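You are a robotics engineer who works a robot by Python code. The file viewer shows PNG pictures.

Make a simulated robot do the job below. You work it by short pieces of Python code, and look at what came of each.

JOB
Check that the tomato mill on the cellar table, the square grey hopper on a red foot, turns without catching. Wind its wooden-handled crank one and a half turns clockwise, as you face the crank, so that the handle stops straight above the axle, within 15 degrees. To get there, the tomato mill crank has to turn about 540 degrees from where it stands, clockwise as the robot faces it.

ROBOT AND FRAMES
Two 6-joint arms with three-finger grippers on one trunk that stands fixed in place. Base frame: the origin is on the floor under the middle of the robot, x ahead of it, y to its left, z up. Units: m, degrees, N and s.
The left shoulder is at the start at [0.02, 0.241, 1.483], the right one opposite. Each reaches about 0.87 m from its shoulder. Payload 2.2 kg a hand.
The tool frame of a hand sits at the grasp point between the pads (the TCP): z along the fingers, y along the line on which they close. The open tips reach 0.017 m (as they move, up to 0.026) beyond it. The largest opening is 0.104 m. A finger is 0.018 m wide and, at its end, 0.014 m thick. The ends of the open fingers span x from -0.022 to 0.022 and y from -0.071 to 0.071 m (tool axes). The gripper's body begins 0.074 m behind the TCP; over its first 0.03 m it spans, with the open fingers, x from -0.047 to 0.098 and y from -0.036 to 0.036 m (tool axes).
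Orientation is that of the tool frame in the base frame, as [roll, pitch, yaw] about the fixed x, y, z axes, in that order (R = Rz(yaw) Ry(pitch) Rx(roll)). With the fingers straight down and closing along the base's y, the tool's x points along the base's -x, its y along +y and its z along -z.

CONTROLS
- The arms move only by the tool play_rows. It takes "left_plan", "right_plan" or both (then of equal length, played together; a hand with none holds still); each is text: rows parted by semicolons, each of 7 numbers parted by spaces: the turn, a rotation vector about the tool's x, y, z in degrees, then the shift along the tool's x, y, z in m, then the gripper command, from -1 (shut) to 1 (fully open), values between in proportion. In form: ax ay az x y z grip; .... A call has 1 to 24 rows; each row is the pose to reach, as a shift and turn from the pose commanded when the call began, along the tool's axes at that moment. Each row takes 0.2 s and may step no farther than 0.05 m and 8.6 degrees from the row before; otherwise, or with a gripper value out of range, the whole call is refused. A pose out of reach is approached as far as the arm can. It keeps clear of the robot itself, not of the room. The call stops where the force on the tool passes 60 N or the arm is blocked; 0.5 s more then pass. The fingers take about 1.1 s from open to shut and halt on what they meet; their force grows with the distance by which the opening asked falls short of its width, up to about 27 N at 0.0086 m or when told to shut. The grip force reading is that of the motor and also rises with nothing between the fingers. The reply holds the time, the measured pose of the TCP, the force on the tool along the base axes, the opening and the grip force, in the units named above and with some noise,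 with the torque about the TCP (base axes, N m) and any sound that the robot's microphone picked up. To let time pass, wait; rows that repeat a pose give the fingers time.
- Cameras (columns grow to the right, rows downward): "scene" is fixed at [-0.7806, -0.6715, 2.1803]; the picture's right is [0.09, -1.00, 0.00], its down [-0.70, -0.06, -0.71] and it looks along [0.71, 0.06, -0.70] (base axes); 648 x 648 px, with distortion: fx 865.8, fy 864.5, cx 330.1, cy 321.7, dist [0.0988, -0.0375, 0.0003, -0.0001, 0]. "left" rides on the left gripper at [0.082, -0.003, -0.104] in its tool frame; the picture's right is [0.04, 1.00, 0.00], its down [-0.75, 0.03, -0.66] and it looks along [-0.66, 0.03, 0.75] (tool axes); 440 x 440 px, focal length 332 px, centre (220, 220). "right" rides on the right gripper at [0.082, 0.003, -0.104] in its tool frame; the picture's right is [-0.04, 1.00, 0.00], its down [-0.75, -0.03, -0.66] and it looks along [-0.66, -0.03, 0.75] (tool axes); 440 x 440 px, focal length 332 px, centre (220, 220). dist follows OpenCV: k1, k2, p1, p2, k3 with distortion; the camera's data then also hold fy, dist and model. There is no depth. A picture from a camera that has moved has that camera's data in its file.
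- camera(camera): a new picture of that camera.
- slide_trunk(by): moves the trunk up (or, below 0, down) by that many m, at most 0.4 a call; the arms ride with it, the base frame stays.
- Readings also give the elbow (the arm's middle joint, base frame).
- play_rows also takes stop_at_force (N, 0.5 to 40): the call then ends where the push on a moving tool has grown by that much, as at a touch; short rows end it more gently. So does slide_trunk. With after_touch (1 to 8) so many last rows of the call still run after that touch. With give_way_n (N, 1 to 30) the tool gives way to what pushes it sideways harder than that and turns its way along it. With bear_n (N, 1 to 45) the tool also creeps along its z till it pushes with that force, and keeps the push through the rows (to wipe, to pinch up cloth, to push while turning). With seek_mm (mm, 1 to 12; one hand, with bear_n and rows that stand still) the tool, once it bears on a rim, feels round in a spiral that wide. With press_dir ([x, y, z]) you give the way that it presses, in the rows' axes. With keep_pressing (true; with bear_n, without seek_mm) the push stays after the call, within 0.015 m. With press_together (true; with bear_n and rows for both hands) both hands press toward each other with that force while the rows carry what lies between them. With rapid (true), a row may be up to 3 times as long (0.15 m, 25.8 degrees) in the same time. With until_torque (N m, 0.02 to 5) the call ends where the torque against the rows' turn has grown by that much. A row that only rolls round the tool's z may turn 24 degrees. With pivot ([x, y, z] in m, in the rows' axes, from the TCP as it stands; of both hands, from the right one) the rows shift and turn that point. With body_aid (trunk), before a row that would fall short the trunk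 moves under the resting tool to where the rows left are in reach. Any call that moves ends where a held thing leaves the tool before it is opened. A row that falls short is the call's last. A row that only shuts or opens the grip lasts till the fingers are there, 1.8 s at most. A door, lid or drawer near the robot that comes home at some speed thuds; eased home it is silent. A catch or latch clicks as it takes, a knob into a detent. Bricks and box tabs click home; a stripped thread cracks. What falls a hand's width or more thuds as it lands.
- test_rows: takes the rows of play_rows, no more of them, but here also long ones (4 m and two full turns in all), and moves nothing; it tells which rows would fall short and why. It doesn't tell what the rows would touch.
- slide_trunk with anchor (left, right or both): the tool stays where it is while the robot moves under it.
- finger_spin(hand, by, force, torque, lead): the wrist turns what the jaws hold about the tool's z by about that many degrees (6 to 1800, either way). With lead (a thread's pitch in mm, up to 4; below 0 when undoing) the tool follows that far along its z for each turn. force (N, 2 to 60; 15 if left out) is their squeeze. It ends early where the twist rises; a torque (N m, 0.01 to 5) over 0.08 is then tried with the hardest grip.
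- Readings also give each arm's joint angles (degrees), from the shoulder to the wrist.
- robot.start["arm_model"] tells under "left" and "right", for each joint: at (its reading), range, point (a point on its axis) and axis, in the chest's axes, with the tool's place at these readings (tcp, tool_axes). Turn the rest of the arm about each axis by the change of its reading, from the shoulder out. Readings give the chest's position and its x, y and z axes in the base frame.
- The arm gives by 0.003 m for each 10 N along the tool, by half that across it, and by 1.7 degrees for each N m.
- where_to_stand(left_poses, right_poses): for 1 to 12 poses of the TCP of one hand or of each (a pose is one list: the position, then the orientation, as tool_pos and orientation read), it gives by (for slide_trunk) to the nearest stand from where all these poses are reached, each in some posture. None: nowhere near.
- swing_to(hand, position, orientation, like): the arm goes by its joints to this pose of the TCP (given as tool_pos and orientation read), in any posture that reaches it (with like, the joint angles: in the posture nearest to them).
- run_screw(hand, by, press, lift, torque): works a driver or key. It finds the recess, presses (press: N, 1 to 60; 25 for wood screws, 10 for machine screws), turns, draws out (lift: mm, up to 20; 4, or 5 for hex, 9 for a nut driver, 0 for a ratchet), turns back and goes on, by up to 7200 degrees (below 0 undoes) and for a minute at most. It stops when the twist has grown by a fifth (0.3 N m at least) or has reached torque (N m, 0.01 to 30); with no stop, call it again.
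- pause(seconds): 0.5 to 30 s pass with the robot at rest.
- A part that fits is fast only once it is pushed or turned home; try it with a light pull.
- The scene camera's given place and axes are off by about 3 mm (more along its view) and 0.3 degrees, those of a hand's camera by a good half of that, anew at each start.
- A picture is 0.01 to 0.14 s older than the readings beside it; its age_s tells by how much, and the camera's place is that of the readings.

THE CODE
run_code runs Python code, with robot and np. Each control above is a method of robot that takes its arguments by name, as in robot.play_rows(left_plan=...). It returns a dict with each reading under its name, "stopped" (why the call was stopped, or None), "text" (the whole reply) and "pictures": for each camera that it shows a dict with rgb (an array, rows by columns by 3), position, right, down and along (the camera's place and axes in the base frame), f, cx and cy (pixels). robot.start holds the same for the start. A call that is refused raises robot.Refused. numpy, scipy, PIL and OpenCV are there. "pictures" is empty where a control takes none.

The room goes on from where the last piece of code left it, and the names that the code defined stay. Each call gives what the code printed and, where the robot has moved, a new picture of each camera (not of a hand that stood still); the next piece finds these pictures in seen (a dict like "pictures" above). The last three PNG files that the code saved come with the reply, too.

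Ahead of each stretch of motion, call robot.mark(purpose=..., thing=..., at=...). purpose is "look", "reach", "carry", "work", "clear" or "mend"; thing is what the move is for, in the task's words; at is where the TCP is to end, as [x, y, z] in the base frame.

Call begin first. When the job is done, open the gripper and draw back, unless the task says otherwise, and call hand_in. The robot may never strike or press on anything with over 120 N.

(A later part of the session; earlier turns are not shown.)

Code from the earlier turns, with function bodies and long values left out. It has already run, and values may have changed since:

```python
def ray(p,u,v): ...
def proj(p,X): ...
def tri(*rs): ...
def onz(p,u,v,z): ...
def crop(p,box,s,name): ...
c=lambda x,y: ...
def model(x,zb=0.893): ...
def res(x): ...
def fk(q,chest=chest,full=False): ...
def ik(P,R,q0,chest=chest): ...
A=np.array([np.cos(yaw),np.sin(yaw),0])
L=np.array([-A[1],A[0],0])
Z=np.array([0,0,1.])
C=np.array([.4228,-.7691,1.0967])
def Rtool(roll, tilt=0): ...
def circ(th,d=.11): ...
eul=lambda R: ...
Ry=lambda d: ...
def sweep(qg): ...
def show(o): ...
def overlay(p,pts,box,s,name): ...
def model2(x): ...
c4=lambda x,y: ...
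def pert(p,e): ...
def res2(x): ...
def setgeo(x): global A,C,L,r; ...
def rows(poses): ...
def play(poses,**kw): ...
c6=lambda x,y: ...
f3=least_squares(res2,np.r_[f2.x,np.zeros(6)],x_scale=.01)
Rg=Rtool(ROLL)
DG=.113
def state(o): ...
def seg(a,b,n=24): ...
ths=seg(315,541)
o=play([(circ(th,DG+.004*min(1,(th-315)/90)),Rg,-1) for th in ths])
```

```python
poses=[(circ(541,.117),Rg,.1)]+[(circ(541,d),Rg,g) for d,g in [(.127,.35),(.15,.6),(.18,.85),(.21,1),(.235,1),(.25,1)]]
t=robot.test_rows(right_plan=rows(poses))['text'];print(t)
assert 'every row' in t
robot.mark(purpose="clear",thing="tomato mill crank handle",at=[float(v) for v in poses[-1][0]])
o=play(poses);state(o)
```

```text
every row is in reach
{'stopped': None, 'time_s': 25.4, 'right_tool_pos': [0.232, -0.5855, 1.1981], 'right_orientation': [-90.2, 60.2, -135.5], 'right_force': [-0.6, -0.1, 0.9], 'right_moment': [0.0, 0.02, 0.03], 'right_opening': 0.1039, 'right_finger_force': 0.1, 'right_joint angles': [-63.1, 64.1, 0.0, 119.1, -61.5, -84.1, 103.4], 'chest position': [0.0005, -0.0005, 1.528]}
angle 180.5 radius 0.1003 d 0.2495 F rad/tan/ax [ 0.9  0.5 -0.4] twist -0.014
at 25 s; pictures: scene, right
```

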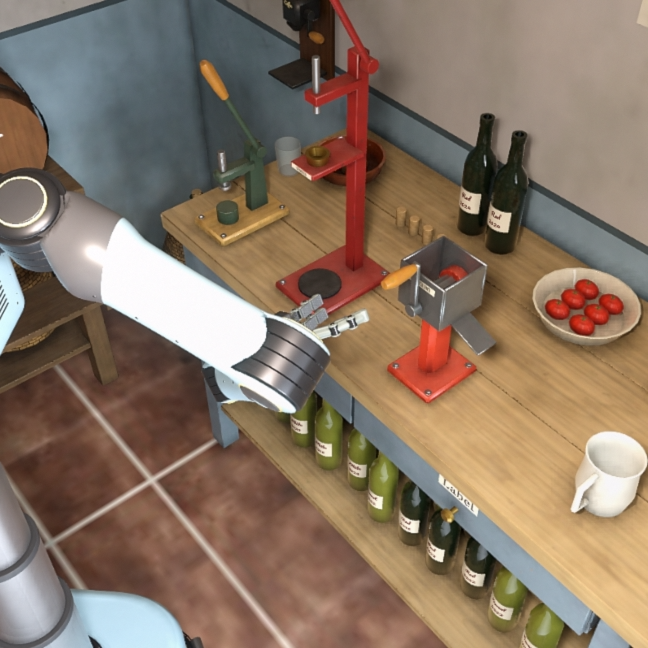

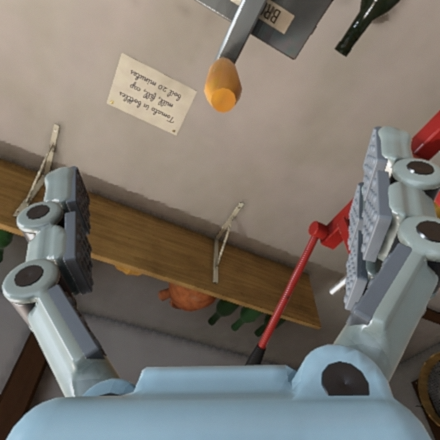

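```python
r3=seen['right'];s3=seen['scene']
o_,d_=ray(r3,223.5,99.5);t=((C-f3.x[13]*A-o_)@A)/(d_@A);p=o_+t*d_-C
print('handle angle from upright (clockwise +):',np.degrees(np.arctan2(-p@L,p@Z)),'radius',np.hypot(p@L,p@Z))
overlay(pert(s3,f3.x[17:23]),{str(a):circ(180+a,f3.x[13]) for a in(-15,0,15)},(360,220,520,420),5,'a.png')
```

```text
handle angle from upright (clockwise +): -0.7148911968942093 radius 0.09879364724929889
at 25 s; pictures: a.png
```

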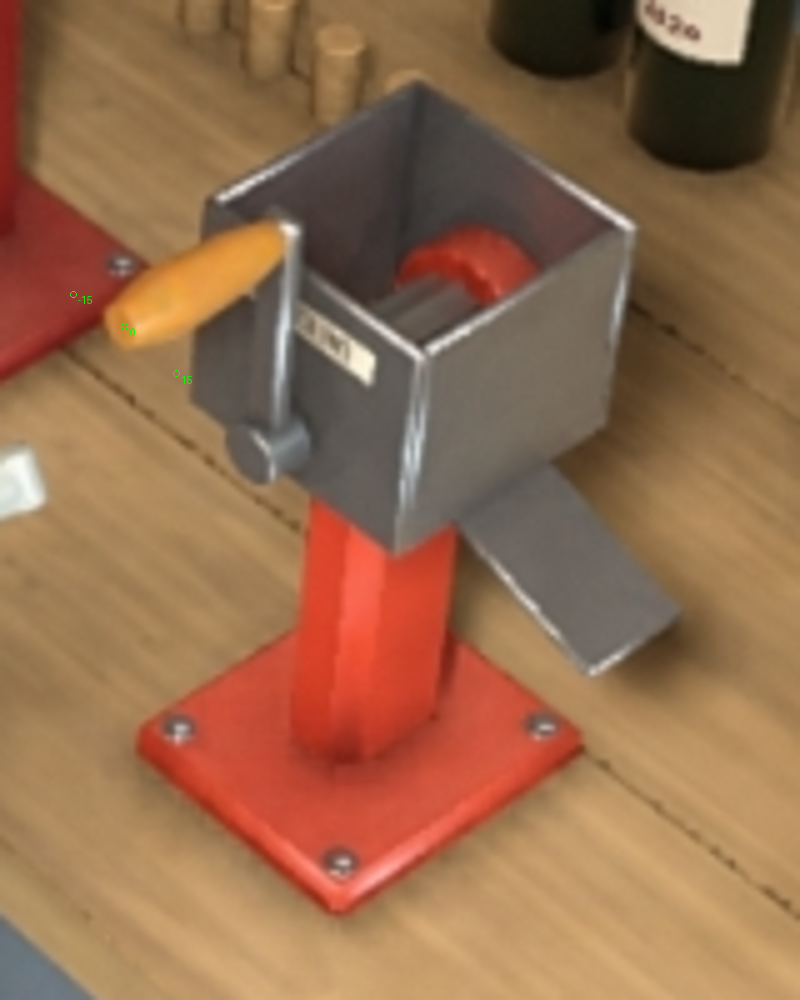

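Request:
hand_in()

```text
Handed in.
```

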